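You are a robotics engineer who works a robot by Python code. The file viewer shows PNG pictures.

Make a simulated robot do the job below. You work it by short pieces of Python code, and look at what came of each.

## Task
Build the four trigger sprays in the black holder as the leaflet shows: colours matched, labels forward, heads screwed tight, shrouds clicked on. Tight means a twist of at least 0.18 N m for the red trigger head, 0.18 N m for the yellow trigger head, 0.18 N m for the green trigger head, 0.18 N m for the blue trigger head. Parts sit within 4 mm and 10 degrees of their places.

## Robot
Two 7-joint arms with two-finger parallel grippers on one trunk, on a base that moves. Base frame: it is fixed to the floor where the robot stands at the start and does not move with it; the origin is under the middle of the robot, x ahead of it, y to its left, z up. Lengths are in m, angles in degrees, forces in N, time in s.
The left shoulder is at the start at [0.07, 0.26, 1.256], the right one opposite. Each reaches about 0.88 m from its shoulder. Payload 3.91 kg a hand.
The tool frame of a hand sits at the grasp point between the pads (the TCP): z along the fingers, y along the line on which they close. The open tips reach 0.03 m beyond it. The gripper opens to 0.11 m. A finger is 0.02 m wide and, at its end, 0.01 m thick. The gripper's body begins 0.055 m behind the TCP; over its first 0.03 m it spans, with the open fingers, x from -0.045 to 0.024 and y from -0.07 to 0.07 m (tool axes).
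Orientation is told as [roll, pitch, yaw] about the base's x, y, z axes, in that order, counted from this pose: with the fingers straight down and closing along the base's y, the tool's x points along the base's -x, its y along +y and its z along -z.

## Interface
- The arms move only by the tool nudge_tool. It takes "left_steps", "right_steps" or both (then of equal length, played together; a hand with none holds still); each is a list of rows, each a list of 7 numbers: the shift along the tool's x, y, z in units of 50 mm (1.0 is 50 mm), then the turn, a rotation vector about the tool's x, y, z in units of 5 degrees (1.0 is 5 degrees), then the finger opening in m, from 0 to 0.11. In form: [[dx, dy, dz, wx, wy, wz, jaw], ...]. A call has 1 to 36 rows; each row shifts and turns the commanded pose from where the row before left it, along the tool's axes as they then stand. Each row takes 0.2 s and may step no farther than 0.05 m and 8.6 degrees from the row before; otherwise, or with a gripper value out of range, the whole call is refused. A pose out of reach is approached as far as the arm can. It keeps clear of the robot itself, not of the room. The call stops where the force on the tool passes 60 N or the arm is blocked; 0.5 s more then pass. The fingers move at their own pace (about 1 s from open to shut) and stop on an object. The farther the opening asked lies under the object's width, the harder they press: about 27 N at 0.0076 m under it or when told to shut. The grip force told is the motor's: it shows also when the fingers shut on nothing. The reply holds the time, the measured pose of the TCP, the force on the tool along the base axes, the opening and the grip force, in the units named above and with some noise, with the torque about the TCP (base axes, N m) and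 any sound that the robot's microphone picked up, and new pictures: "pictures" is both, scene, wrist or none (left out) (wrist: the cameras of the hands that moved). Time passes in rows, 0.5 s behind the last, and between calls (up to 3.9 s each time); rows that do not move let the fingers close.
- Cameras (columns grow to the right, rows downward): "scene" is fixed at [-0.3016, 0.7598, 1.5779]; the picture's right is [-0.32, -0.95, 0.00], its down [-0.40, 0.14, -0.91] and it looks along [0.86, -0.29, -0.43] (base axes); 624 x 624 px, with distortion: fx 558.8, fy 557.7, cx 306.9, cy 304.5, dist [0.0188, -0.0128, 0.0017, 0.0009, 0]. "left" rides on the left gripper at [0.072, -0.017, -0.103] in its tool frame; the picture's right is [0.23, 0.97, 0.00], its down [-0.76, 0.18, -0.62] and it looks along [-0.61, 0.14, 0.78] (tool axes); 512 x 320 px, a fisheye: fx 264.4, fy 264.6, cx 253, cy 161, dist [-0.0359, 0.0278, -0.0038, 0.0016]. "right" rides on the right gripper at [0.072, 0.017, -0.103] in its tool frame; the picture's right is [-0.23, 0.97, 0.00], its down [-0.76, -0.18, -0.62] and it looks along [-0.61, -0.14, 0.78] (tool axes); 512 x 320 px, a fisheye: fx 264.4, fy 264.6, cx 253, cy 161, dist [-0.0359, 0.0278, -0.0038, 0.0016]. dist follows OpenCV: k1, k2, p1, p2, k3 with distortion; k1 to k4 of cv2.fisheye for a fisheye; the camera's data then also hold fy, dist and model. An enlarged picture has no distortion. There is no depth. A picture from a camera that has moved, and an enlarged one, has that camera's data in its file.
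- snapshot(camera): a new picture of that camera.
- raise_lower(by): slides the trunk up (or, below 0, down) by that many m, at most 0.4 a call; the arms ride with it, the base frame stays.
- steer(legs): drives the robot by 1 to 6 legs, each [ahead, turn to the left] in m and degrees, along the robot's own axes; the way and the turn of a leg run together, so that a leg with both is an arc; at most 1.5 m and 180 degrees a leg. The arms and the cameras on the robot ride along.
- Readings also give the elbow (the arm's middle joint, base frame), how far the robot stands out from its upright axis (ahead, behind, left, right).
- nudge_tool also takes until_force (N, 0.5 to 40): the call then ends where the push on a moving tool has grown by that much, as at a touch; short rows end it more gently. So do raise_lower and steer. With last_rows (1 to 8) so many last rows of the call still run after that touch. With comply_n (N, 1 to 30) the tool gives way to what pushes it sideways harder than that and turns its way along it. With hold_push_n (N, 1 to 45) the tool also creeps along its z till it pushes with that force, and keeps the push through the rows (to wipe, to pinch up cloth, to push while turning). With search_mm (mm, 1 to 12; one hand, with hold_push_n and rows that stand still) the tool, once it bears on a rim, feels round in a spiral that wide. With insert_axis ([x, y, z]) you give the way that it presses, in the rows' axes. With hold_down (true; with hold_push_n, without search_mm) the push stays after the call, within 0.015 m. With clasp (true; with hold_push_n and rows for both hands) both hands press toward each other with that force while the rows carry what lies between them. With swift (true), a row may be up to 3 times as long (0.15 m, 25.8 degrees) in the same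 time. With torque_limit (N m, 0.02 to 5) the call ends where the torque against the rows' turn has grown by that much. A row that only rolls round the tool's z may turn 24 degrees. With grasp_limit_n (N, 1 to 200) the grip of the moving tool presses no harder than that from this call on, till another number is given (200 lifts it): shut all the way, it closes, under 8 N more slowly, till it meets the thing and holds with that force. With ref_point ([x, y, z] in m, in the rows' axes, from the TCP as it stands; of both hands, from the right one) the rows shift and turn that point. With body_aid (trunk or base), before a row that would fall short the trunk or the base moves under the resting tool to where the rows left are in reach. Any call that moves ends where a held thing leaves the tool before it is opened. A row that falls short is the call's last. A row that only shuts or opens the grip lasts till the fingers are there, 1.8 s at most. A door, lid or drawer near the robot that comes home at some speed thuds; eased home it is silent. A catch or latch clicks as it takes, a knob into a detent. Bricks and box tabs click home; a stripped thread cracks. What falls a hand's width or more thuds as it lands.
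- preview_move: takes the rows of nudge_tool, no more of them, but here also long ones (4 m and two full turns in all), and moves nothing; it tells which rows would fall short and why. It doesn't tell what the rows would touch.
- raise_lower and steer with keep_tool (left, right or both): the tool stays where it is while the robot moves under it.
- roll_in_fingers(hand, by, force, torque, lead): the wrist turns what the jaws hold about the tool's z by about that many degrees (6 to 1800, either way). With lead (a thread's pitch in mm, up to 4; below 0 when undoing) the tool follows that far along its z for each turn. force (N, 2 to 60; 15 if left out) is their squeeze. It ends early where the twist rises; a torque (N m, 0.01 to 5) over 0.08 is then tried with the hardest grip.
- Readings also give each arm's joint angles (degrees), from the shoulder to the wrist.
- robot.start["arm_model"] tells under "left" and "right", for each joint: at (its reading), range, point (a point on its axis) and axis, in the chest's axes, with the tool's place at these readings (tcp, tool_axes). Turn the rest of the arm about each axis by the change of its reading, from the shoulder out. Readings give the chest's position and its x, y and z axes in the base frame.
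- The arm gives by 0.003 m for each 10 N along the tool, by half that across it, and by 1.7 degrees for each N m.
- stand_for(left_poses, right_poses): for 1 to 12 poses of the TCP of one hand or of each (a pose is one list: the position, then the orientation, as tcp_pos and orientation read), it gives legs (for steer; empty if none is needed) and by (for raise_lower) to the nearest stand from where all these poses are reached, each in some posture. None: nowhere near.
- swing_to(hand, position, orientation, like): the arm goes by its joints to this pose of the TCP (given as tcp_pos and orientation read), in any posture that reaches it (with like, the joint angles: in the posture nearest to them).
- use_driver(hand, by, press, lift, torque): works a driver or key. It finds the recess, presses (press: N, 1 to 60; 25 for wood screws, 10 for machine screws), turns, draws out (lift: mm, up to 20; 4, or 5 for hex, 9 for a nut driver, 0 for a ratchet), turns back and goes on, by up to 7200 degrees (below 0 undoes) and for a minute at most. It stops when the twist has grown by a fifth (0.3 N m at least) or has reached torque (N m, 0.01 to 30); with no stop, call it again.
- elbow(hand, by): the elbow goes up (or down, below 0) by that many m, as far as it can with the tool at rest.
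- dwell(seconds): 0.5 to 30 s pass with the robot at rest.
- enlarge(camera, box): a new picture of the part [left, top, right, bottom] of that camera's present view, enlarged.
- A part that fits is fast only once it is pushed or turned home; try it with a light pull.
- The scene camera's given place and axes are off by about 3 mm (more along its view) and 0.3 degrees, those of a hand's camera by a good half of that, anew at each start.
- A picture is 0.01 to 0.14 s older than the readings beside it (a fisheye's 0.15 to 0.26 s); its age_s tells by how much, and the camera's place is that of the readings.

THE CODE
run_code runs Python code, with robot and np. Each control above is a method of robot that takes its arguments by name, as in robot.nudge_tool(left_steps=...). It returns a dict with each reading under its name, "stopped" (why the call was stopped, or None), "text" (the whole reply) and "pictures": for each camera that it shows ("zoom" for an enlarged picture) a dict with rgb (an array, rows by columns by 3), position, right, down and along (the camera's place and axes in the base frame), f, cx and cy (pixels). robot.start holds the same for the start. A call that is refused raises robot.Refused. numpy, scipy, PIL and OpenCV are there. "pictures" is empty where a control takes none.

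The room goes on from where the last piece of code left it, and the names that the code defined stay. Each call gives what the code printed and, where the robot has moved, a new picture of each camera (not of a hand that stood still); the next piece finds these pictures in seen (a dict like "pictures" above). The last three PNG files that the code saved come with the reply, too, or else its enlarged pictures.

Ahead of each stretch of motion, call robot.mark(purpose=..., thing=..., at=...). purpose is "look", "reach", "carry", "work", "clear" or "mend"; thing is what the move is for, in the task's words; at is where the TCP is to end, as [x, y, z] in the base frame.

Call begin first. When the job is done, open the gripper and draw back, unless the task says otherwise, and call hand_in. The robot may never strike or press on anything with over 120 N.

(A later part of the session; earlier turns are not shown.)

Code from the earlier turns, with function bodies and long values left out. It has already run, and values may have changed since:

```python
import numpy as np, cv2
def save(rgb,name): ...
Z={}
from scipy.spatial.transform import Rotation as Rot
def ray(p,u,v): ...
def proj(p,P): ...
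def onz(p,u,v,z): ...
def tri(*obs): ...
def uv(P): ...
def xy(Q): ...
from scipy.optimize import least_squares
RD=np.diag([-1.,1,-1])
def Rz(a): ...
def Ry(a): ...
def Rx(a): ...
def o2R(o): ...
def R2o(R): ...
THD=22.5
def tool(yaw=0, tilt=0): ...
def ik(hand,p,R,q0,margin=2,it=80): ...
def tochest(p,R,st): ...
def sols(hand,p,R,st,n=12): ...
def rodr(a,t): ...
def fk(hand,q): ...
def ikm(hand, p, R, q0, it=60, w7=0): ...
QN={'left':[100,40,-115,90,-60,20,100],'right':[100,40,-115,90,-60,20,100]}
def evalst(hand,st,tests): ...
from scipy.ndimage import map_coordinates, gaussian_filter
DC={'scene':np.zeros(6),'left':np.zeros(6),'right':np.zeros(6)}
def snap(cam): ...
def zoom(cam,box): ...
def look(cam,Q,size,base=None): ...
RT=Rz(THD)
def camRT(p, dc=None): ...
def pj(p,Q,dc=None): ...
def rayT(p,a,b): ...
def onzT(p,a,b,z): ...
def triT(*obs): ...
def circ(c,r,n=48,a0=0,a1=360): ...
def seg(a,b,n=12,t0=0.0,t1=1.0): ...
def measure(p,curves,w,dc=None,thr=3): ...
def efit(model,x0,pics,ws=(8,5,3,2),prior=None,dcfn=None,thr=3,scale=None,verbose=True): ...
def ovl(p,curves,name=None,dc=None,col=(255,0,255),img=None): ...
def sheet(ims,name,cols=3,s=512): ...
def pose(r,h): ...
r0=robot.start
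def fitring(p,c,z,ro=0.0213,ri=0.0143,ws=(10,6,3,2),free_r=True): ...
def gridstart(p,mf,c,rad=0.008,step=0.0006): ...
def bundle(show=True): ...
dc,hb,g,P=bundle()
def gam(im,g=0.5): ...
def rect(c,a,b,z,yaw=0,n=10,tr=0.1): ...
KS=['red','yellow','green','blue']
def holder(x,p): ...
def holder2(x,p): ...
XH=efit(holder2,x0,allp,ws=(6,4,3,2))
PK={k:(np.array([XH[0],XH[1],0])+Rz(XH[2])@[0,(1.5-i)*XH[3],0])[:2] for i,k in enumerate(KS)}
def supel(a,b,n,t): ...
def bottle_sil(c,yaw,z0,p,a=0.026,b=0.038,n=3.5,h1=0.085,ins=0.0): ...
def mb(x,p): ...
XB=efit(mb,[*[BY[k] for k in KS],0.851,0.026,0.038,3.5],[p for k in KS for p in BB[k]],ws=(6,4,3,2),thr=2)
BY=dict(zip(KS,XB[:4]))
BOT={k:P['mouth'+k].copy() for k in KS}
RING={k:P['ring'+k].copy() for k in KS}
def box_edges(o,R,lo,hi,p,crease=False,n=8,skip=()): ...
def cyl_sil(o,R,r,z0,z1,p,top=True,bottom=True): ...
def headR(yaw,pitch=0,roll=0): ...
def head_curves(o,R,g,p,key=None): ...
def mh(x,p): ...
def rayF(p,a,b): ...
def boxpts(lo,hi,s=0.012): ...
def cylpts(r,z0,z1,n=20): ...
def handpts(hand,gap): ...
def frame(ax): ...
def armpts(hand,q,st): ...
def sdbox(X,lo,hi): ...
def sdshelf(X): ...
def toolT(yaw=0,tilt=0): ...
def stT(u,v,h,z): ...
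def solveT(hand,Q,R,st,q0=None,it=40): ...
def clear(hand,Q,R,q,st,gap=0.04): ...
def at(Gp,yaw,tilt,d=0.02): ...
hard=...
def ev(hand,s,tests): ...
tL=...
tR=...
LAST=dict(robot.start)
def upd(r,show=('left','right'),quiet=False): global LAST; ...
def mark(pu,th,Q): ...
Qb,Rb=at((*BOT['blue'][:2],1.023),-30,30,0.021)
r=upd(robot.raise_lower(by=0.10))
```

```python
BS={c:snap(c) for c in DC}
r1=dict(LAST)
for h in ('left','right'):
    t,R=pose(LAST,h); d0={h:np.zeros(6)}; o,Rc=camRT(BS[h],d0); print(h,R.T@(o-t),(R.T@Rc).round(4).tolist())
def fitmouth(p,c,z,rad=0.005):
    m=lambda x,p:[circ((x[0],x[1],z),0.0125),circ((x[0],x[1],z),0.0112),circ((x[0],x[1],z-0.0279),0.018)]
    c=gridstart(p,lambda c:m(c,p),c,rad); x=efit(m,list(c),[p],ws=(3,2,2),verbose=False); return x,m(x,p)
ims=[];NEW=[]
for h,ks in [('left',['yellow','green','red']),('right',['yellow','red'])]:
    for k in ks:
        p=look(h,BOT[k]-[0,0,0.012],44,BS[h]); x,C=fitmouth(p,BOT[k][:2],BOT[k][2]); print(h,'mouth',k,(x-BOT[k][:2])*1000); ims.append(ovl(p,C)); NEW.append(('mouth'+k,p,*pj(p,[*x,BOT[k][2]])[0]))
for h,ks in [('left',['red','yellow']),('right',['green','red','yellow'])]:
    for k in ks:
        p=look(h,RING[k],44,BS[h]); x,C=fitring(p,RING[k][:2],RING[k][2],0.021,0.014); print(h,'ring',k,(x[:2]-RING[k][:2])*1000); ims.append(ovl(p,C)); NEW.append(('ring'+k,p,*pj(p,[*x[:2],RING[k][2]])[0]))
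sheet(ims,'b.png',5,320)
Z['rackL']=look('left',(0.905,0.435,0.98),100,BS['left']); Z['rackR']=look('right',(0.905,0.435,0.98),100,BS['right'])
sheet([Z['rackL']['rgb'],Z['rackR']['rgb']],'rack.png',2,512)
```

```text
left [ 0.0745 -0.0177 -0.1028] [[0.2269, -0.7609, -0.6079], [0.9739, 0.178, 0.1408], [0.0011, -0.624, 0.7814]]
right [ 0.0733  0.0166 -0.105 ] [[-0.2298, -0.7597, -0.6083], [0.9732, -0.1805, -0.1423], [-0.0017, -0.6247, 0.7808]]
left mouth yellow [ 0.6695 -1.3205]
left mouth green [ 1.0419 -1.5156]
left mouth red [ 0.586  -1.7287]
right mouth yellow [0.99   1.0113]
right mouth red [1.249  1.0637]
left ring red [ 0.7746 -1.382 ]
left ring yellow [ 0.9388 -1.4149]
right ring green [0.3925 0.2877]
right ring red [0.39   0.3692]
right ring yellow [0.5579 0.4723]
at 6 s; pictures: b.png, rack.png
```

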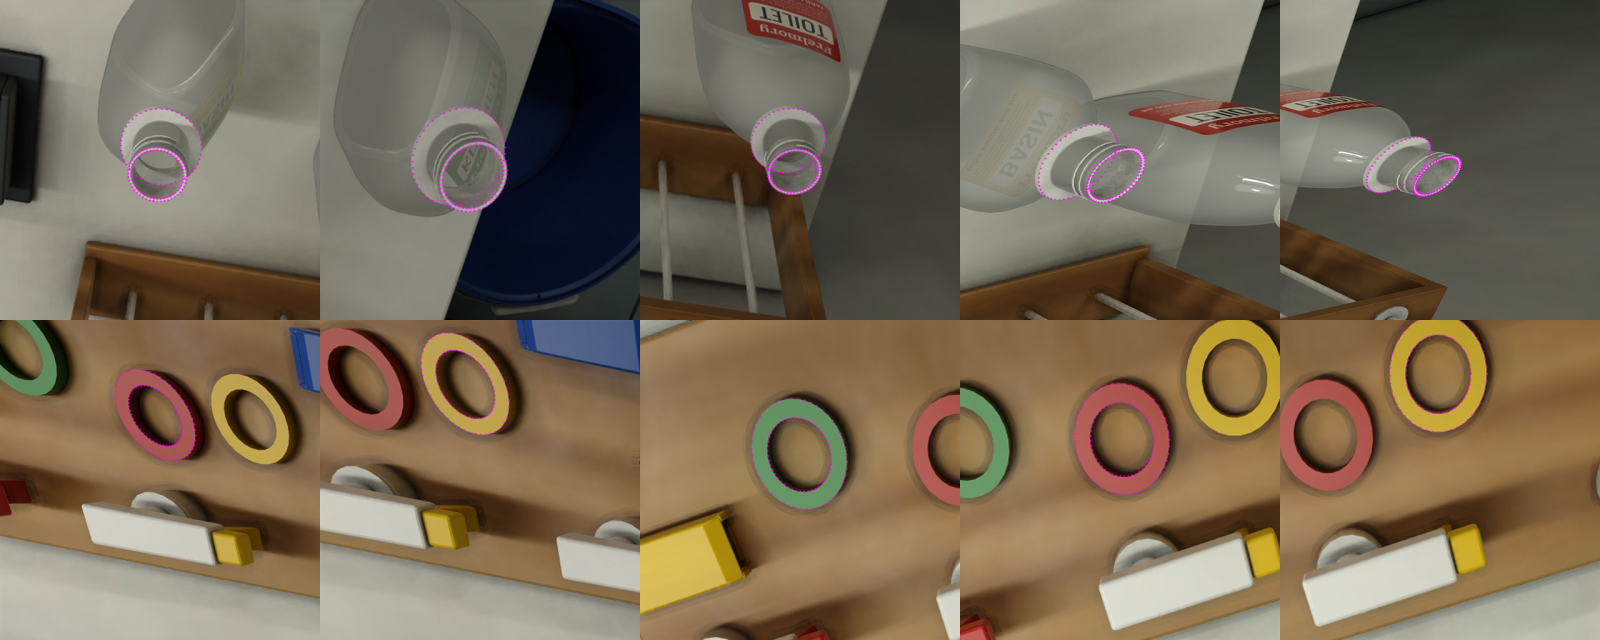

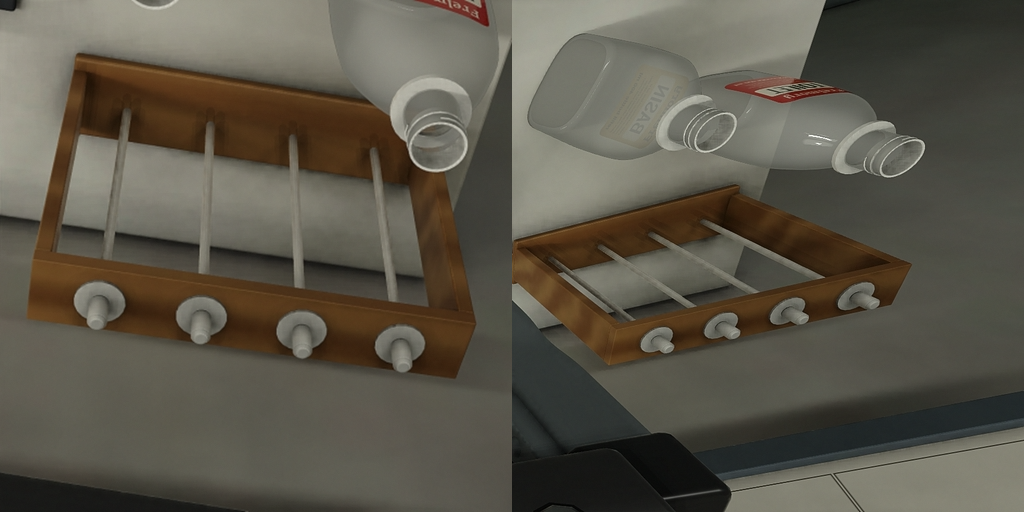

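```python
from scipy.ndimage import gaussian_filter1d
MNT={}
for h in ('left','right'):
    p0=Z['Lf1'] if h=='left' else Z['Rf1']; t,R=pose(r0,h); t=t+hb[h]; o,Rc=camRT(p0); MNT[h]=(R.T@(o-t),R.T@Rc); print(h,MNT[h][0])
def toolof(p):
    o,Rc=camRT(p); R=Rc@MNT[p['cam']][1].T; return o-R@MNT[p['cam']][0],R
def cur(h):
    return toolof(snap(h))
def stand():
    c=LAST['chest position']; return (c[0],c[1],LAST['robot x, y, heading'][2],c[2])
def rv(R): return Rot.from_matrix(R).as_rotvec()
def path(Q0,R0,g0,wps,vmax=0.04,wmax=7.0,n=None,blend=0.9,ramp=2.5):
    # wps: (Q,R,gap[,speed factor]); returns poses per row
    Qs=[np.array(Q0,float)];Rs=[R0];G=[g0];Tm=[0.]
    for w in wps:
        Q=np.array(w[0],float); R=Rs[-1] if w[1] is None else w[1]; g=G[-1] if w[2] is None else w[2]; f=w[3] if len(w)>3 else 1
        d=max(np.linalg.norm(Q-Qs[-1])/vmax,np.degrees(np.linalg.norm(rv(Rs[-1].T@R)))/wmax,1e-3)/f
        Qs.append(Q);Rs.append(R);G.append(g);Tm.append(Tm[-1]+d)
    Tm=np.array(Tm); N=400; s=np.linspace(0,Tm[-1],N)
    qs=np.array([Rot.from_matrix(R).as_quat() for R in Rs])
    from scipy.spatial.transform import Slerp
    qq=Slerp(Tm,Rot.from_quat(qs))(np.clip(s,0,Tm[-1])).as_quat()
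    for i in range(1,N):
        if qq[i]@qq[i-1]<0: qq[i]*=-1
    D=np.c_[np.array([np.interp(s,Tm,np.array(Qs)[:,j]) for j in range(3)]).T,qq]
    if len(wps)>1 and blend>0:
        sg=min(blend*0.5/(s[1]-s[0]),N/4); E=np.vstack([2*D[0]-D[:0:-1],D,2*D[-1]-D[-2::-1]]); D=gaussian_filter1d(E,sg,axis=0)[N-1:2*N-1]
    L=Tm[-1]; rp=min(ramp,max(L,1.0)); n=n or int(np.ceil(L+rp)); 
    tt=np.linspace(0,1,2001); a=min(rp/(L+rp),0.5); v=np.clip(np.minimum(tt,1-tt)/a,0,1); c=np.r_[0,np.cumsum((v[1:]+v[:-1])/2)]; c/=c[-1]
    sk=np.interp(np.arange(1,n+1)/n,tt,c)*L
    return [(np.array([np.interp(x,s,D[:,j]) for j in range(3)]),Rot.from_quat([np.interp(x,s,D[:,3+j]) for j in range(4)]).as_matrix(),float(np.interp(x,Tm,G))) for x in sk]
def torows(Q,R,ps):
    rows=[]
    for Q1,R1,g in ps:
        rows.append([*(R.T@(Q1-Q)/0.05),*(np.degrees(rv(R.T@R1))/5),g]); Q,R=Q1,R1
    return [[round(float(a),5) for a in r] for r in rows]
def simarm(h,ps,q0=None,st=None):
    st=st or stand(); q=np.array(LAST[h+'_joint angles'] if q0 is None else q0,float); out=[]
    for Q,R,g in ps:
        q,e,m=solveT(h,Q,R,st,q,12); out.append((e,m,*clear(h,Q,R,q,st,max(g,0.02)),q[6]))
    o=np.array(out); print('  sim',h,len(ps),'rows; err %.3f margin %.0f hand-shelf %.3f arm-shelf %.3f q7 %.0f..%.0f'%(o[:,0].max(),o[:,1].min(),o[:,2].min(),o[:,3].min(),o[:,4].min(),o[:,4].max()),'end q',q.round())
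    return q
st=stand(); Qpre=Qb+[0,0,0.07]-Rb[:,2]*0.05
q1,e,m=solveT('left',Qpre,Rb,st); print(q1.round(),e,m)
q0=np.array(LAST['left_joint angles'])
for a in np.linspace(0,1,9):
    q=q0+(q1-q0)*a; t,R,Pj,_=fk('left',q); W=lambda p:uv(Rz(st[2])@p+[st[0],st[1],st[3]])
    print(W(t).round(3),'z',(RT.T@Rz(st[2])@R[:,2]).round(2),'elbow',W(Pj[3]).round(2),np.round(clear('left',W(t),RT.T@Rz(st[2])@R,q,st,0.11),3))
```

```text
left [ 0.0733 -0.0181 -0.1025]
right [ 0.0726  0.0184 -0.1044]
[ 77. 103. -72. 139. -61.   0. 101.] 3.222636286041869e-15 4.98503177321831
[0.587 0.375 1.41 ] z [-0. -0. -1.] elbow [0.33 0.42 1.67] [0.253 0.288]
[0.553 0.442 1.401] z [ 0.09  0.02 -1.  ] elbow [0.27 0.46 1.65] [0.28  0.333]
[0.52  0.491 1.375] z [ 0.16  0.01 -0.99] elbow [0.22 0.49 1.63] [0.3   0.369]
[0.493 0.519 1.336] z [ 0.22 -0.01 -0.98] elbow [0.19 0.52 1.59] [0.316 0.391]
[0.479 0.528 1.289] z [ 0.27 -0.05 -0.96] elbow [0.16 0.55 1.54] [0.323 0.395]
[0.477 0.517 1.242] z [ 0.31 -0.1  -0.94] elbow [0.15 0.57 1.49] [0.315 0.383]
[0.486 0.49  1.202] z [ 0.36 -0.15 -0.92] elbow [0.16 0.58 1.45] [0.299 0.368]
[0.501 0.453 1.172] z [ 0.4 -0.2 -0.9] elbow [0.18 0.59 1.41] [0.28  0.352]
[0.518 0.409 1.154] z [ 0.43 -0.25 -0.87] elbow [0.2  0.6  1.38] [0.26  0.339]
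at 6 s; pictures: none, as the robot has not moved
```

```python
ZF=0.005 # pocket floor above the table (first guess)
def bottle_plan(k,yaw,tilt,lift,via=()):
    Gp=np.array([*BOT[k][:2],1.023]); Q,R=at(Gp,yaw,tilt,0.021)
    dy=XH[2]-BY[k]; Q2,R2=at((*PK[k],1.023+0.033+0.012),yaw+dy,tilt,0.021)
    w=[(Q+[0,0,lift],R,0.0)]
    for f,c in via:
        Qv,Rv=at((*c,1.023+lift),yaw+dy*f,tilt,0.021); w.append((Qv,Rv,0.0))
    w+=[(np.array([*Q2[:2],Q[2]+lift]),R2,0.0),(Q2,R2,0.0)]
    return Q,R,w
for yaw,tilt in [(-30,30),(-40,25),(-50,25),(-45,20),(-55,20)]:
    Q,R,w=bottle_plan('blue',yaw,tilt,0.09)
    q1,e,m=solveT('left',Q+[0,0,0.05]-R[:,2]*0.03,R,st); print(yaw,tilt,q1.round(),round(m))
    simarm('left',path(Q,R,0,w),q1)
tR_,RR_=pose(LAST,'right')
Rpark=toolT(55,38); Qpark=np.array([0.53,-0.42,1.17])
ps=path(tR_,RR_,0.11,[((0.56,-0.25,1.33),toolT(30,20),0.11),(Qpark,Rpark,0.11)]); simarm('right',ps)
print(robot.preview_move(right_steps=torows(tR_,RR_,ps))['text'])
pp=dict(BS['right']); pp['position']=xy(Qpark+Rpark@MNT['right'][0]); Rc=RT@Rpark@MNT['right'][1]; pp['right'],pp['down'],pp['along']=Rc.T
im=BS['right']['rgb'].copy()
for k,col in zip(KS,[(255,0,0),(255,255,0),(0,255,0),(0,100,255)]):
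    for z in (0.883,1.04,1.22):
        a=proj(pp,xy((*PK[k],z)))[0]; cv2.circle(im,(int(a[0]),int(a[1])),4,col,-1)
save(im,'view.png')
```

```text
-30 30 [ 85. 100. -89. 137. -57.  -6.  97.] 7
  sim left 22 rows; err 0.000 margin 3 hand-shelf 0.102 arm-shelf 0.157 q7 89..142 end q [  92.   -7. -105.   61.  -52.   -6.  122.]
-40 25 [ 89.  96. -88. 133. -66.   1.  90.] 11
  sim left 22 rows; err 0.000 margin 8 hand-shelf 0.092 arm-shelf 0.138 q7 83..130 end q [  94.  -10. -109.   53.  -52.    7.  111.]
-50 25 [ 91.  95. -90. 129. -66.   6.  78.] 15
  sim left 22 rows; err 0.000 margin 11 hand-shelf 0.088 arm-shelf 0.124 q7 73..117 end q [  94.  -10. -110.   50.  -50.   13.  100.]
-45 20 [ 99.  91. -95. 131. -73.   3.  88.] 11
  sim left 22 rows; err 0.000 margin 7 hand-shelf 0.088 arm-shelf 0.130 q7 83..125 end q [  96.  -16. -117.   43.  -53.   20.  106.]
-55 20 [102.  90. -98. 128. -74.   7.  77.] 10
  sim left 22 rows; err 0.000 margin 7 hand-shelf 0.087 arm-shelf 0.119 q7 72..112 end q [  96.  -16. -120.   40.  -50.   27.   97.]
  sim right 15 rows; err 0.000 margin 1 hand-shelf 0.255 arm-shelf 0.318 q7 82..185 end q [ 110.   89. -104.  134.  -56.   11.   82.]
right hand would fall short: row 2, 3, 4, 5, 6, 7, 8, 9, 10, 11, 12, 13, 14, 15 (row 2: joint 5, 7 at its end (1 is at the shoulder); short by 0.023 m and 3.0 degrees; another posture of the arm reaches the last pose; with body_aid the robot looks for a place from which the rows are in reach)
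at 6 s; pictures: scene, view.png
```

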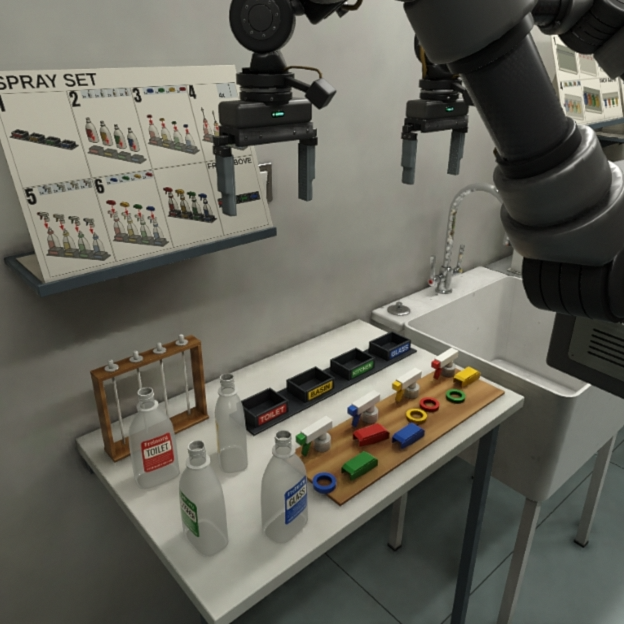

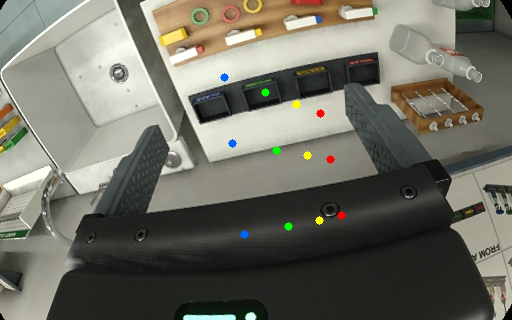

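```python
def swing(h,Q,R,q1,dry=False):
    st=stand(); q0=np.array(LAST[h+'_joint angles'])
    if dry:
        for a in np.linspace(0,1,7):
            q=q0+(q1-q0)*a; t,Rr,Pj,_=fk(h,q); W=lambda p:uv(Rz(st[2])@p+[st[0],st[1],st[3]])
            print(W(t).round(3),'elbow',W(Pj[3]).round(2),np.round(clear(h,W(t),RT.T@Rz(st[2])@Rr,q,st,0.11),3))
        return
    r=upd(robot.swing_to(hand=h,position=[float(a) for a in xy(Q)],orientation=[float(a) for a in R2o(RT@R)],like=[float(a) for a in q1]),(h,)); CMD[h]=(np.array(Q),R); return r
CMD={}
Rpark=toolT(58,45); Qpark=np.array([0.58,-0.42,1.18])
q1,e,m=solveT('right',Qpark,Rpark,st); print(q1.round(),m); swing('right',Qpark,Rpark,q1,True)
mark('clear','right hand out of the way of the bottles',Qpark)
swing('right',Qpark,Rpark,q1)
GB={'blue':(-50,27)}
Q,R,w=bottle_plan('blue',*GB['blue'],0.09)
Qpre=Q+[0,0,0.03]-R[:,2]*0.04
q1,e,m=solveT('left',Qpre,R,st); print(q1.round(),m); swing('left',Qpre,R,q1,True)
mark('reach','blue bottle',Q)
swing('left',Qpre,R,q1)
print(Qpre,cur('left')[0],Qpark,cur('right')[0])
```

```text
[100.  85. -98. 124. -48.  17.  75.] 20.33899948142802
[ 0.611 -0.003  1.388] elbow [ 0.47 -0.21  1.62] [0.252 0.312]
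[ 0.654 -0.079  1.375] elbow [ 0.5  -0.32  1.6 ] [0.274 0.302]
[ 0.68  -0.158  1.344] elbow [ 0.51 -0.42  1.56] [0.254 0.277]
[ 0.684 -0.235  1.301] elbow [ 0.49 -0.52  1.51] [0.245 0.28 ]
[ 0.668 -0.306  1.256] elbow [ 0.43 -0.59  1.45] [0.263 0.311]
[ 0.632 -0.369  1.213] elbow [ 0.36 -0.65  1.4 ] [0.306 0.367]
[ 0.58 -0.42  1.18] elbow [ 0.26 -0.67  1.36] [0.355 0.443]
t 9.9 stopped: None
  right [ 0.579  -0.4198  1.1787] rpy [  0.3 -44.8  57.9] gap 0.1099 grip 0.1 F [ 0.1 -0.5  0. ] T [ 0.01  0.02 -0.02] q [100.  85. -98. 124. -48.  17.  76.]
[ 88.  97. -91. 128. -61.   6.  74.] 15.97373644204285
[0.587 0.375 1.409] elbow [0.33 0.42 1.67] [0.252 0.288]
[0.537 0.475 1.394] elbow [0.25 0.47 1.64] [0.292 0.353]
[0.491 0.535 1.339] elbow [0.19 0.52 1.58] [0.317 0.392]
[0.47  0.549 1.263] elbow [0.16 0.56 1.51] [0.32  0.389]
[0.477 0.523 1.189] elbow [0.16 0.58 1.44] [0.297 0.361]
[0.502 0.472 1.135] elbow [0.19 0.6  1.39] [0.266 0.326]
[0.531 0.413 1.105] elbow [0.24 0.6  1.36] [0.237 0.294]
t 13.7 stopped: None
  left [0.5313 0.4124 1.1075] rpy [ -0.1 -26.8 -49.8] gap 0.11 grip 0.0 F [-1.2  0.2 -0.4] T [ 0.01 -0.    0.  ] q [ 84.  97. -87. 128. -61.   6.  75.]
[0.5307 0.4129 1.1074] [0.532  0.4126 1.1086] [ 0.58 -0.42  1.18] [ 0.5798 -0.4186  1.1813]
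at 14 s; pictures: scene, right, left
```

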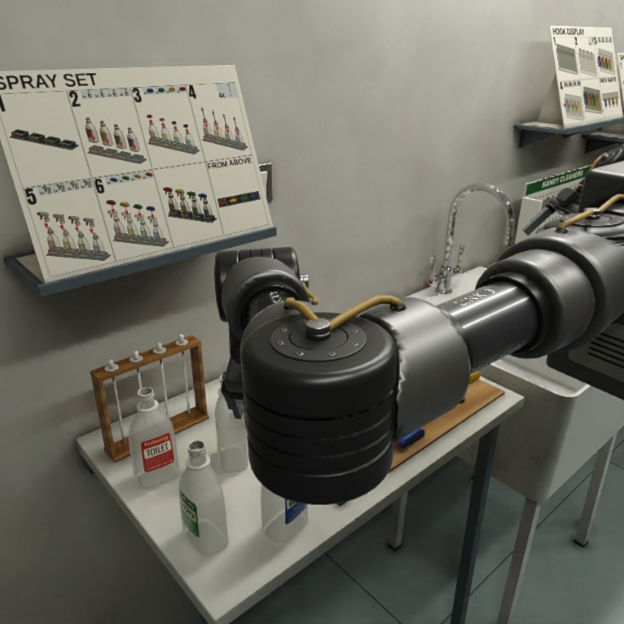

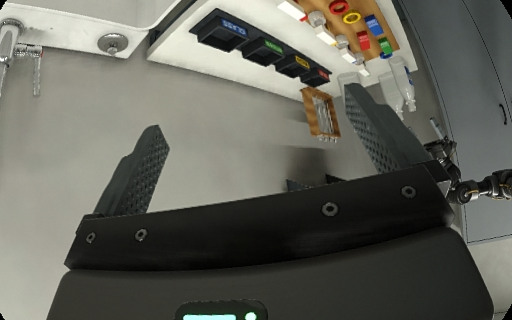

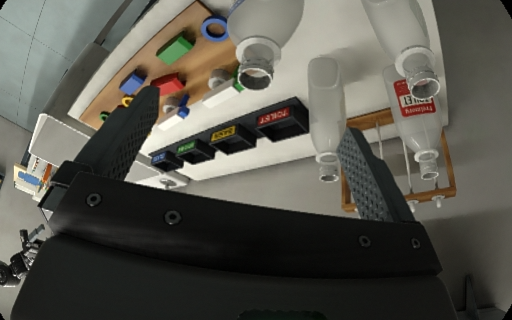

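```python
def camRT(p,dc=None):
    if dc is None and '_o' in p and p['_ver']==VER: o,R=p['_o'],p['_R']
    else:
        d=DC[p['cam']] if dc is None else dc[p['cam']]
        R=np.array([p['right'],p['down'],p['along']],float).T
        U,_,Vt=np.linalg.svd(R); R=U@Vt
        o=np.array(p['position'],float)+R@d[:3]; R=R@cv2.Rodrigues(d[3:].copy())[0]; o,R=RT.T@o,RT.T@R
        if dc is None: p['_o'],p['_R'],p['_ver']=o,R,VER
    if 'cor' in p: o=o+p['cor'][:3]; R=cv2.Rodrigues(np.array(p['cor'][3:]))[0]@R
    return o,R
VER=1
def zsize(b,Q,dia):
    d=np.linalg.norm(camRT(b)[0]-Q); return int(np.clip(b['f']*dia/d,104 if b['cam']=='scene' else 60,300))
def lookd(b,Q,dia): return look(b['cam'],np.array(Q),zsize(b,np.array(Q),dia),b)
def solvecor(obs,st_=0.0015,sr=0.15):
    def res(c):
        r=[]
        for p,Q,a in obs: p['cor']=c; r+=list((pj(p,Q)[0]-a)/(0.0003*p['f']/np.linalg.norm(camRT(p)[0]-Q)))
        return np.r_[r,c[:3]/st_,c[3:]/np.radians(sr)]
    o=least_squares(res,np.zeros(6),x_scale=0.001,loss='soft_l1'); res(o.x)
    print('  cor mm',(o.x[:3]*1000).round(1),'deg',np.degrees(o.x[3:]).round(2),'res',o.fun[:-6].round(1)); return o.x
def loc(h,mouths={},rings={},show='loc.png'):
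    b=snap(h); obs=[];ims=[]
    for k,Q in mouths.items():
        p=lookd(b,Q-[0,0,0.012],0.075); x,C=fitmouth(p,Q[:2],Q[2],0.006); obs.append((p,Q,pj(p,[*x,Q[2]])[0])); ims.append(ovl(p,C))
    for k,Q in rings.items():
        p=lookd(b,Q,0.075); x,C=fitring(p,Q[:2],Q[2],0.021,0.014); obs.append((p,Q,pj(p,[*x[:2],Q[2]])[0])); ims.append(ovl(p,C))
    b['cor']=solvecor(obs)
    if show: sheet(ims,show,len(ims),300)
    return b
b=loc('left',BOT,{'blue':RING['blue']})
t,R_=toolof(b); print(t,t-CMD['left'][0],np.degrees(rv(R_@CMD['left'][1].T)))
```

```text
cor mm [-2.6  1.6 -1.4] deg [0.07 0.02 0.24] res [ 0.8  8.1  0.1 -1.4 -1.9 -0.7  1.9  0.3 -0.7 -0.2]
[0.5297 0.4146 1.1071] [-0.0009  0.0018 -0.0002] [0.1081 0.2359 0.4479]
at 14 s; pictures: loc.png
```

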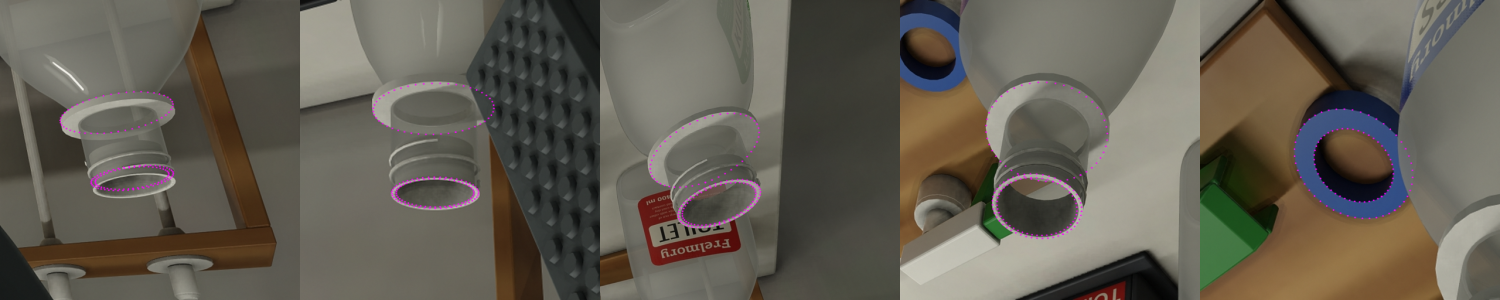

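```python
def prep(p):
    if '_g' not in p: p['_g']=[gaussian_filter(np.sqrt(p['rgb'][:,:,c].astype(float)+4)*16,0.9) for c in range(3)]
    if '_m' not in p: p['_m']=gaussian_filter(np.sqrt(sum(np.gradient(G)[0]**2+np.gradient(G)[1]**2 for G in p['_g']))**0.5,1.0)
def fshift(p,C,Q,rad=0.006,ws=(3,2,2),thr=3):
    prep(p); o,R=camRT(p); d=Q-o; D=np.linalg.norm(d); d/=D
    e1=np.cross(d,R[:,1]); e1/=np.linalg.norm(e1); e2=np.cross(d,e1)
    X=np.vstack(C); U0=pj(p,X); J1=(pj(p,X+e1*0.001)-U0)*1000; J2=(pj(p,X+e2*0.001)-U0)*1000
    st_=1.3/np.abs(np.r_[J1,J2]).max(); g=np.arange(-rad,rad+1e-9,max(st_,rad/40)); A,B_=np.meshgrid(g,g,indexing='ij')
    U=U0[None]+A.reshape(-1,1,1)*J1+B_.reshape(-1,1,1)*J2
    s=map_coordinates(p['_m'],[U[...,1],U[...,0]],order=1).sum(1); i=np.argmax(s)
    m=lambda x,p:[c+x[0]*e1+x[1]*e2 for c in C]
    x=efit(m,[A.ravel()[i],B_.ravel()[i]],[p],ws=ws,verbose=False,thr=thr)
    return Q+x[0]*e1+x[1]*e2,m(x,p)
def mouthC(Q,flange=True): return [circ(Q,0.0125),circ(Q,0.0112)]+([circ(Q-np.array([0,0,0.0279]),0.018)] if flange else [])
def ringC(Q): return [circ(Q,0.021),circ(Q,0.014)]
def labelC(k):
    C=holder(XH,{'k':k})[:4]; return C,np.vstack(C).mean(0)
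def loc(h,mouths={},rings={},labels=(),show='loc.png',extra=()):
    b=snap(h); obs=[];ims=[]
    L=[(mouthC(Q),Q,0.085) for Q in mouths.values()]+[(ringC(Q),Q,0.075) for Q in rings.values()]+[(*labelC(k),0.11) for k in labels]+list(extra)
    for C,Q,dia in L:
        p=lookd(b,np.vstack(C).mean(0),dia); Q1,C1=fshift(p,C,Q); obs.append((p,Q,pj(p,Q1)[0])); ims.append(ovl(p,C1))
    b['cor']=solvecor(obs); b['obs']=obs
    if show: sheet(ims,show,min(len(ims),6),280)
    return b
b=loc('left',BOT,{'blue':RING['blue']},['red','yellow'])
t,R_=toolof(b); print(t,t-CMD['left'][0],np.degrees(rv(R_@CMD['left'][1].T)))
BR=loc('right',{k:BOT[k] for k in ['yellow','red']},{k:RING[k] for k in ['red','yellow']},['blue','green','yellow'],show='locr.png')
```

```text
cor mm [-1.6  1.8 -1.9] deg [-0.01  0.16  0.2 ] res [ 0.  -0.1 -0.2 -0.2  0.2 -0.1  0.  -0.  -0.3  0.2  0.1 -0.   0.2  0.1]
[0.5305 0.4147 1.1065] [-0.0002  0.0018 -0.0008] [0.0268 0.3738 0.4128]
  cor mm [ 0.9 -6.4 -1.1] deg [ 0.06 -0.1   0.26] res [  3.3 -13.6  -0.   17.4   0.2   0.7  -0.7   0.3  -1.1 -18.8   2.2   9.8  -2.3  -5.6]
at 14 s; pictures: loc.png, locr.png
```

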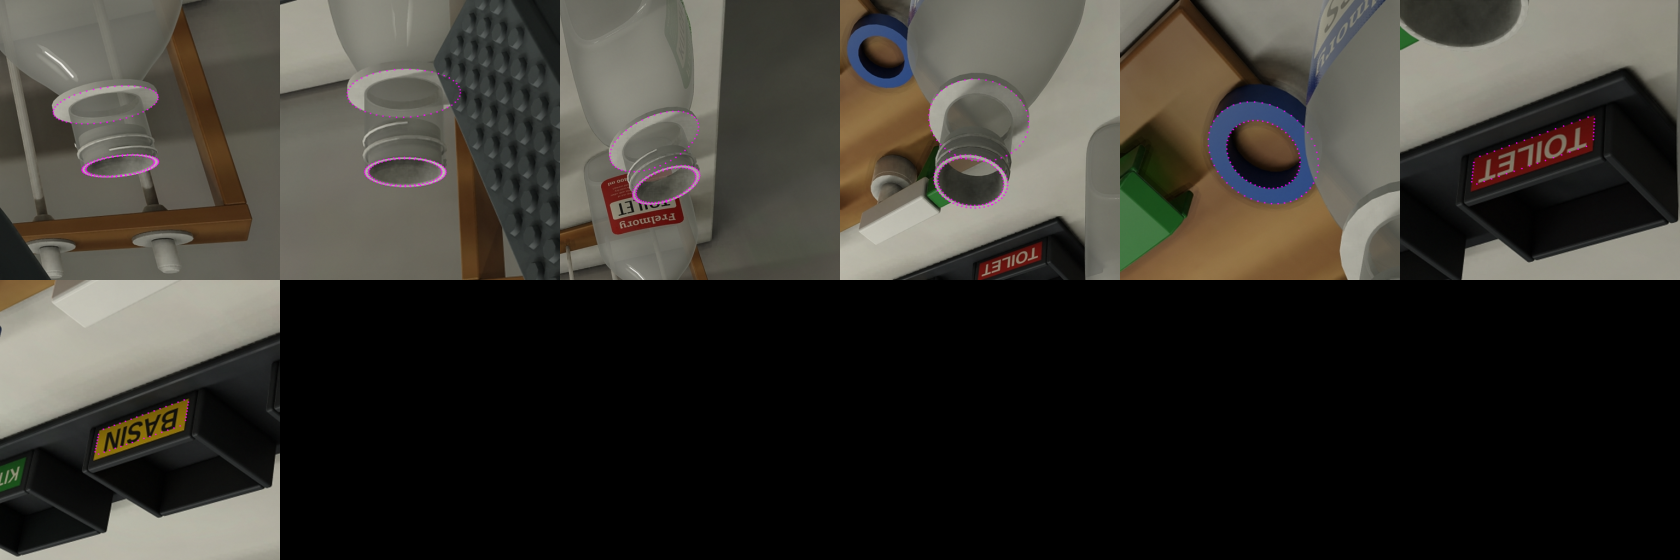

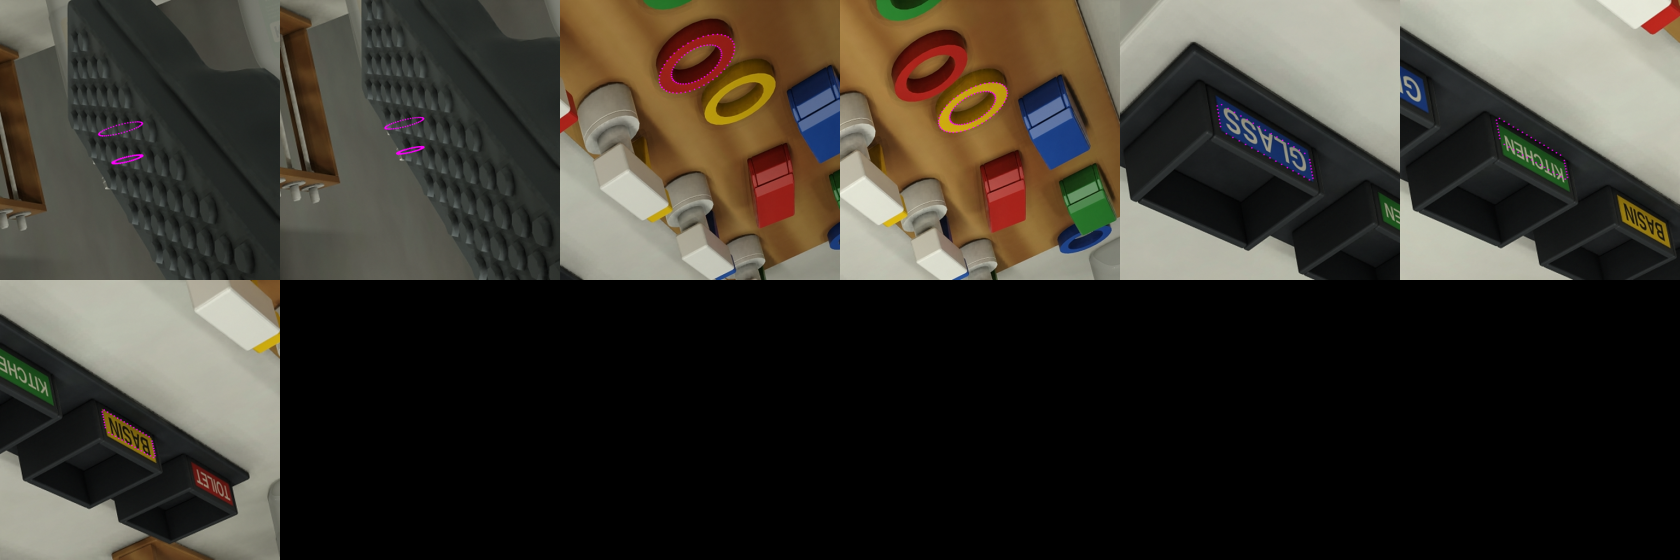

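```python
EST={'left':toolof(b)}; GAP={'left':0.11,'right':0.11}
def pocketC(k,b):
    p=dict(b); p['k']=k; C=holder2(XH,p); return (C,np.vstack(C[:4]).mean(0),0.13)
b0=snap('right')
BR=loc('right',{},{k:RING[k] for k in ['red','yellow']},extra=[pocketC(k,b0) for k in KS],show='locr.png')
EST['right']=toolof(BR); print(EST['right'][0])
def mk(h,wps,**kw): return path(*EST[h],GAP[h],wps,**kw)
def run(h,ps,check=True,pictures='none',quiet=False,**kw):
    rows=torows(*EST[h],ps)
    if check and len(rows)>2:
        t=robot.preview_move(**{h+'_steps':rows})['text']
        if 'fall short' in t and 'no row' not in t: print('PREVIEW',t); raise SystemError('short')
    r=None
    for i in range(0,len(rows),36):
        r=upd(robot.nudge_tool(**{h+'_steps':rows[i:i+36]},pictures=pictures,**kw),(h,),quiet)
        if r['stopped']: break
    GAP[h]=ps[-1][2]
    if not r['stopped']: EST[h]=ps[-1][:2]
    else: EST[h]=cur(h)
    return r
def hold(h,g,n=1): return [(*EST[h],g)]*n
Q,R,w=bottle_plan('blue',*GB['blue'],0.09)
ps=mk('left',[(Q-R[:,2]*0.015+[0,0,0.01],R,0.052),(Q,R,0.045,0.6)])
print(robot.preview_move(left_steps=torows(*EST['left'],ps))['text'])
ps+=[(Q,R,0.0)]
r=run('left',ps,check=False,grasp_limit_n=15)
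```

```text
cor mm [ 0.8 -3.1 -0.6] deg [-0.09  0.17  0.01] res [-0.3  0.4  0.3  0.1  0.4  0.   0.1 -0.2 -0.3 -0.2 -0.3 -0.2]
[ 0.5805 -0.4218  1.1803]
every row is in reach
t 17.8 stopped: None
  left [0.5417 0.3973 1.0425] rpy [  0.3 -27.3 -50.4] gap 0.0245 grip 12.6 F [-0.3  0.9  1.2] T [0.01 0.03 0.01] q [ 76.  92. -95. 125. -48.  -2.  70.]
  > left joints allow a turn about the tool's z of: [240.0, -100.0]
at 18 s; pictures: scene, left, locr.png
```

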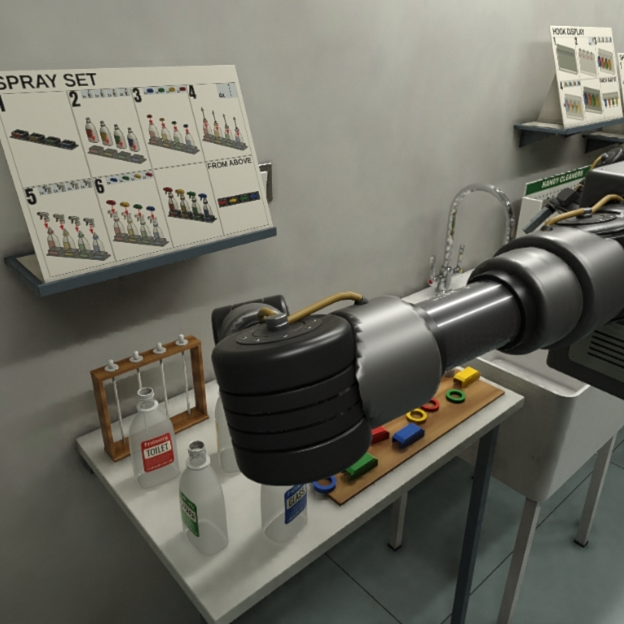

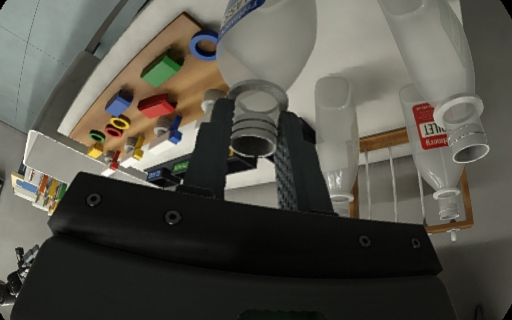

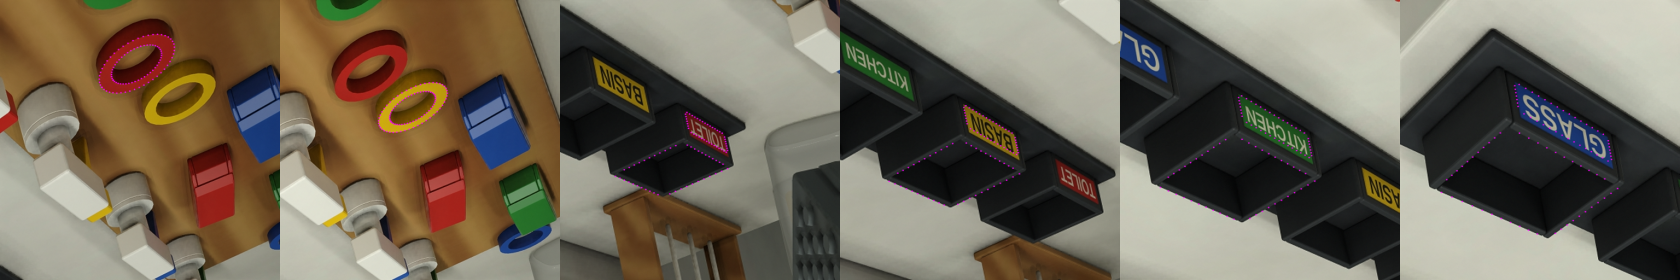

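```python
def carry_bottle(k,w):
    mark('carry',k+' bottle',w[-1][0]-[0,0,0.04])
    ps=mk('left',w,blend=1.2); simarm('left',ps)
    return run('left',ps)
r=carry_bottle('blue',w)
def bottle_curves(x,p,k=None):
    # x: bottom centre u,v,z, yaw, lean about u, lean about v
    c=np.array(x[:3]); Rl=Rx(x[4])@Ry(x[5])
    C=bottle_sil(c[:2],x[3],c[2],p,XB[5],XB[6],XB[7],0.07)
    C+=[circ(c+[0,0,1.0346-0.8506],0.0125,24),circ(c+[0,0,1.0346-0.8506-0.0279],0.018,24)]
    return [(a-c)@Rl.T+c for a in C]
def lookR(Q,dia):
    p=lookd(BR,Q,dia); p['cor']=BR['cor']
    for key in('position','right','down','along'): p[key]=BR[key]
    return p
def lookS(Q,dia=0.1): return lookd(BS['scene'],Q,dia)
def check_bottle(k,z=0.8506+0.045,x0=None):
    c=np.array([*PK[k],z]); x0=np.r_[c,XH[2],0,0] if x0 is None else x0
    pics=[lookS(c+[0,0,0.03]),lookR(c+[0,0,0.02],0.16)]
    sheet([ovl(p,bottle_curves(x0,p)) for p in pics],'c.png',2,624); return pics,x0
pics,x0=check_bottle('blue')
```

```text
sim left 22 rows; err 0.000 margin 11 hand-shelf 0.089 arm-shelf 0.125 q7 71..116 end q [  93.   -8. -108.   54.  -49.   10.  101.]
t 22.7 stopped: None
  left [ 0.8061 -0.1668  1.0892] rpy [  0.3 -27.2 -60.6] gap 0.0242 grip 12.5 F [-0.3 -0.2 -0.5] T [-0.03  0.01  0.02] q [ 87.  -7. -91.  50. -60.  -1.  89.]
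  > left joints allow a turn about the tool's z of: [300.0, -140.0]
at 23 s; pictures: scene, left, c.png
```

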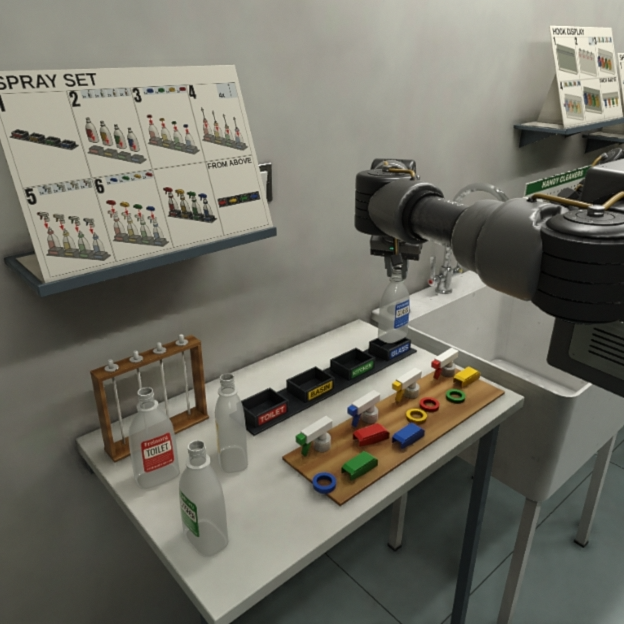

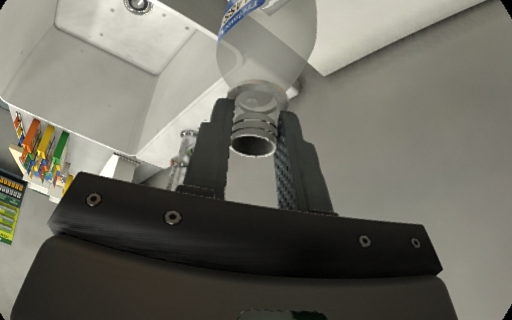

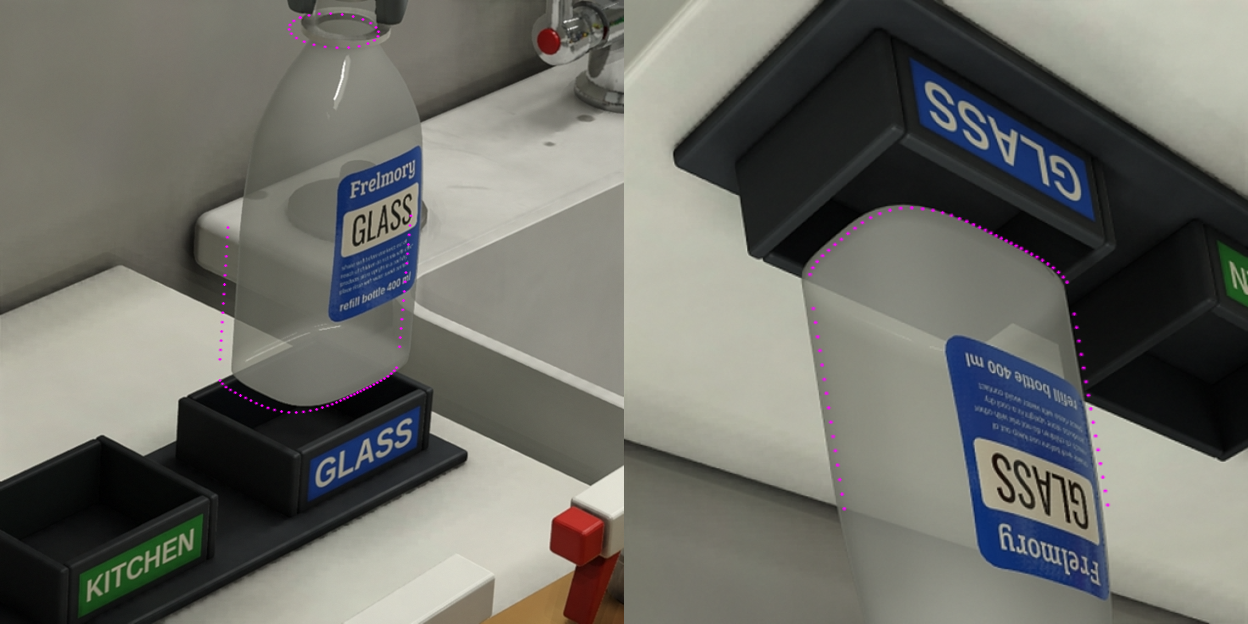

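```python
def bottle_curves(x,p,k=None):
    c=np.array(x[:3]); Rl=Rx(x[4])@Ry(x[5])
    C=bottle_sil(c[:2],x[3],c[2],p,XB[5],XB[6],XB[7],0.035)
    o=camRT(p)[0]; az=np.degrees(np.arctan2(o[1]-c[1],o[0]-c[0]))
    C+=[circ(c+[0,0,1.0346-0.8506-0.0279],0.018,30,az-100,az+100),circ(c+[0,0,1.0346-0.8506-0.0299],0.018,30,az-85,az+85)]
    return [(a-c)@Rl.T+c for a in C]
def check_bottle(k,z=0.8506+0.045):
    c=np.array([*PK[k],z]); x0=np.r_[c,XH[2],0,0]
    pics=[lookS(c+[0,0,0.02]),lookR(c+[0,0,0.02],0.16),lookS(c+[0,0,0.15]),lookR(c+[0,0,0.15],0.10)]
    ob=[(p,*pj(p,fshift(p,bottle_curves(x0,p)[:3],c,0.009,thr=2)[0])[0]) for p in pics[:2]]
    c1,e=triT(*ob); print('start',(c1-c)*1000,e); x0[:3]=c1
    def m(x,p):
        C=bottle_curves(x,p); return C[:3] if (p is pics[0] or p is pics[1]) else C[3:]
    x=efit(m,x0,pics,ws=(6,4,3,2),thr=2,prior=lambda x:np.array([x[4],x[5]])/1.0)
    sheet([ovl(p,m(x,p)) for p in pics],'c.png',4,450)
    print('offset mm',((x[:3]-c)*1000).round(1),'yaw',round(x[3]-XH[2],1),'lean',x[4:].round(2)); return x
xk=check_bottle('blue')
```

```text
start [-2.015  -4.9857  2.1851] [0.0, 0.0]
n [69, 70, 44, 38] rms 0.51
offset mm [-2.1 -5.   2.5] yaw 0.0 lean [-0.16  0.01]
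at 23 s; pictures: c.png
```

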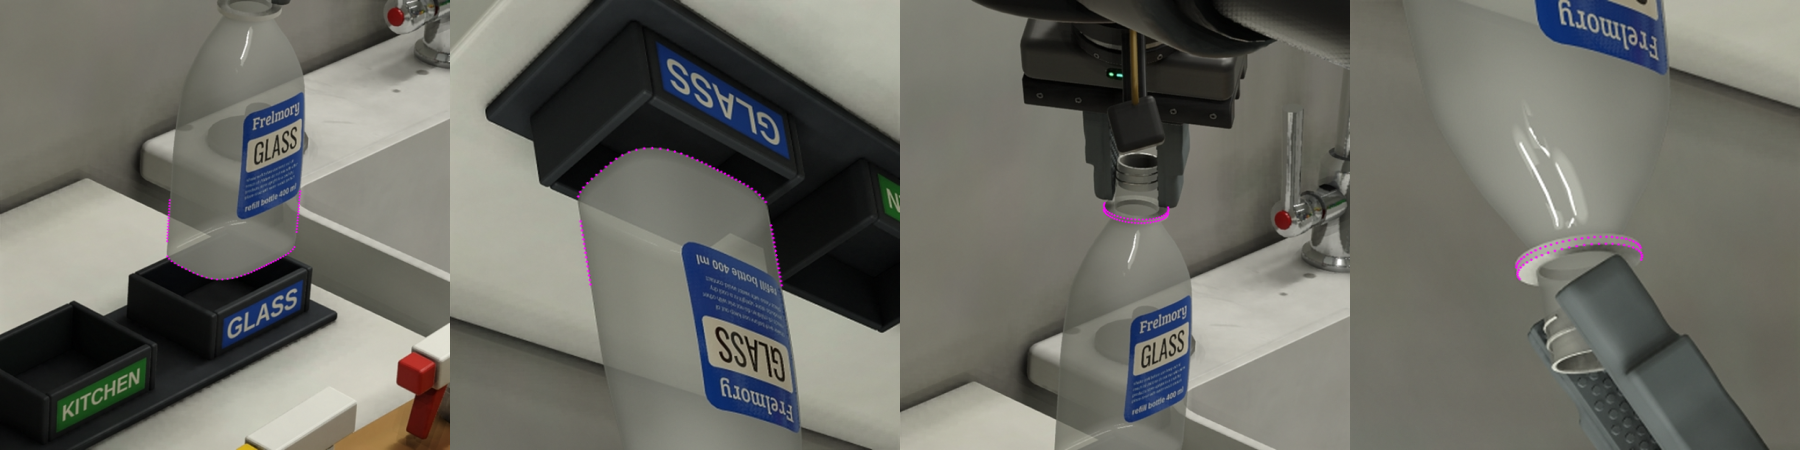

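```python
t0,R0_=toolof(b); Qc,Rc_=CMD['left']; Qe,Re=EST['left']
CMD['left']=(Qc+Rc_@(R0_.T@(Qe-t0)),Rc_@R0_.T@Re)
print('cmd',CMD['left'][0],'reading',pose(LAST,'left')[0],'cam',cur('left')[0],'by bottle',Qe+xk[:3]-[*PK['blue'],0.8956])
print(np.degrees(rv(pose(LAST,'left')[1]@CMD['left'][1].T)),np.degrees(rv(cur('left')[1]@CMD['left'][1].T)),np.degrees(rv(Re@CMD['left'][1].T)))
# from now on EST holds the commanded orientation and the best estimate of the true position
EST['left']=(Qe+xk[:3]-[*PK['blue'],0.8956],CMD['left'][1])
ERR={'left':EST['left'][0]-CMD['left'][0],'right':np.zeros(3)}
EST['right']=(EST['right'][0],CMD['right'][1])
def seat_bottle(k,xk,zfloor=0.8545):
    Q,R=EST['left']; d=np.r_[PK[k]-xk[:2],0]; R2=Rz(XH[2]-xk[3])@R if abs(XH[2]-xk[3])>0.4 else R
    Gp=Q+R[:,2]*0.021; Q1=Gp+d-R2[:,2]*0.021; h=xk[2]
    mark('carry',k+' bottle',Q1+[0,0,zfloor-h])
    ps=mk('left',[(Q1+[0,0,0.891-h],R2,0.0,0.25),(Q1+[0,0,zfloor-0.004-h],R2,0.0,0.13)],ramp=1.5)
    return run('left',ps,until_force=3)
r=seat_bottle('blue',xk)
p1=lookS((*PK['blue'],0.95)); p2=lookR(np.array([*PK['blue'],0.90]),0.16); sheet([p1['rgb'],p2['rgb']],'c.png',2,512)
```

```text
cmd [ 0.8066 -0.1657  1.0896] reading [ 0.8061 -0.1668  1.0892] cam [ 0.8087 -0.168   1.0904] by bottle [ 0.8084 -0.1669  1.0892]
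[-0.0162  0.0429  0.2618] [-0.3069  0.0725  0.2693] [0.0268 0.3738 0.4128]
t 25.4 stopped: stopped in row 11 (left hand): the force on the tool changed by as much as was asked; the commanded pose now lies on the row's line, as far along as the tool got
  left [ 0.8096 -0.161   1.0484] rpy [  0.3 -27.2 -60.6] gap 0.0242 grip 13.1 F [-0.  -0.6  1.3] T [ 0.06 -0.02  0.02] q [ 83.  -7. -93.  48. -57.  -2.  86.]
  > left joints allow a turn about the tool's z of: [300.0, -150.0]
  > stopped in row 11 (left hand): the force on the tool changed by as much as was asked; the commanded pose now lies on the row's line, as far along as the tool got
at 25 s; pictures: scene, left, c.png
```

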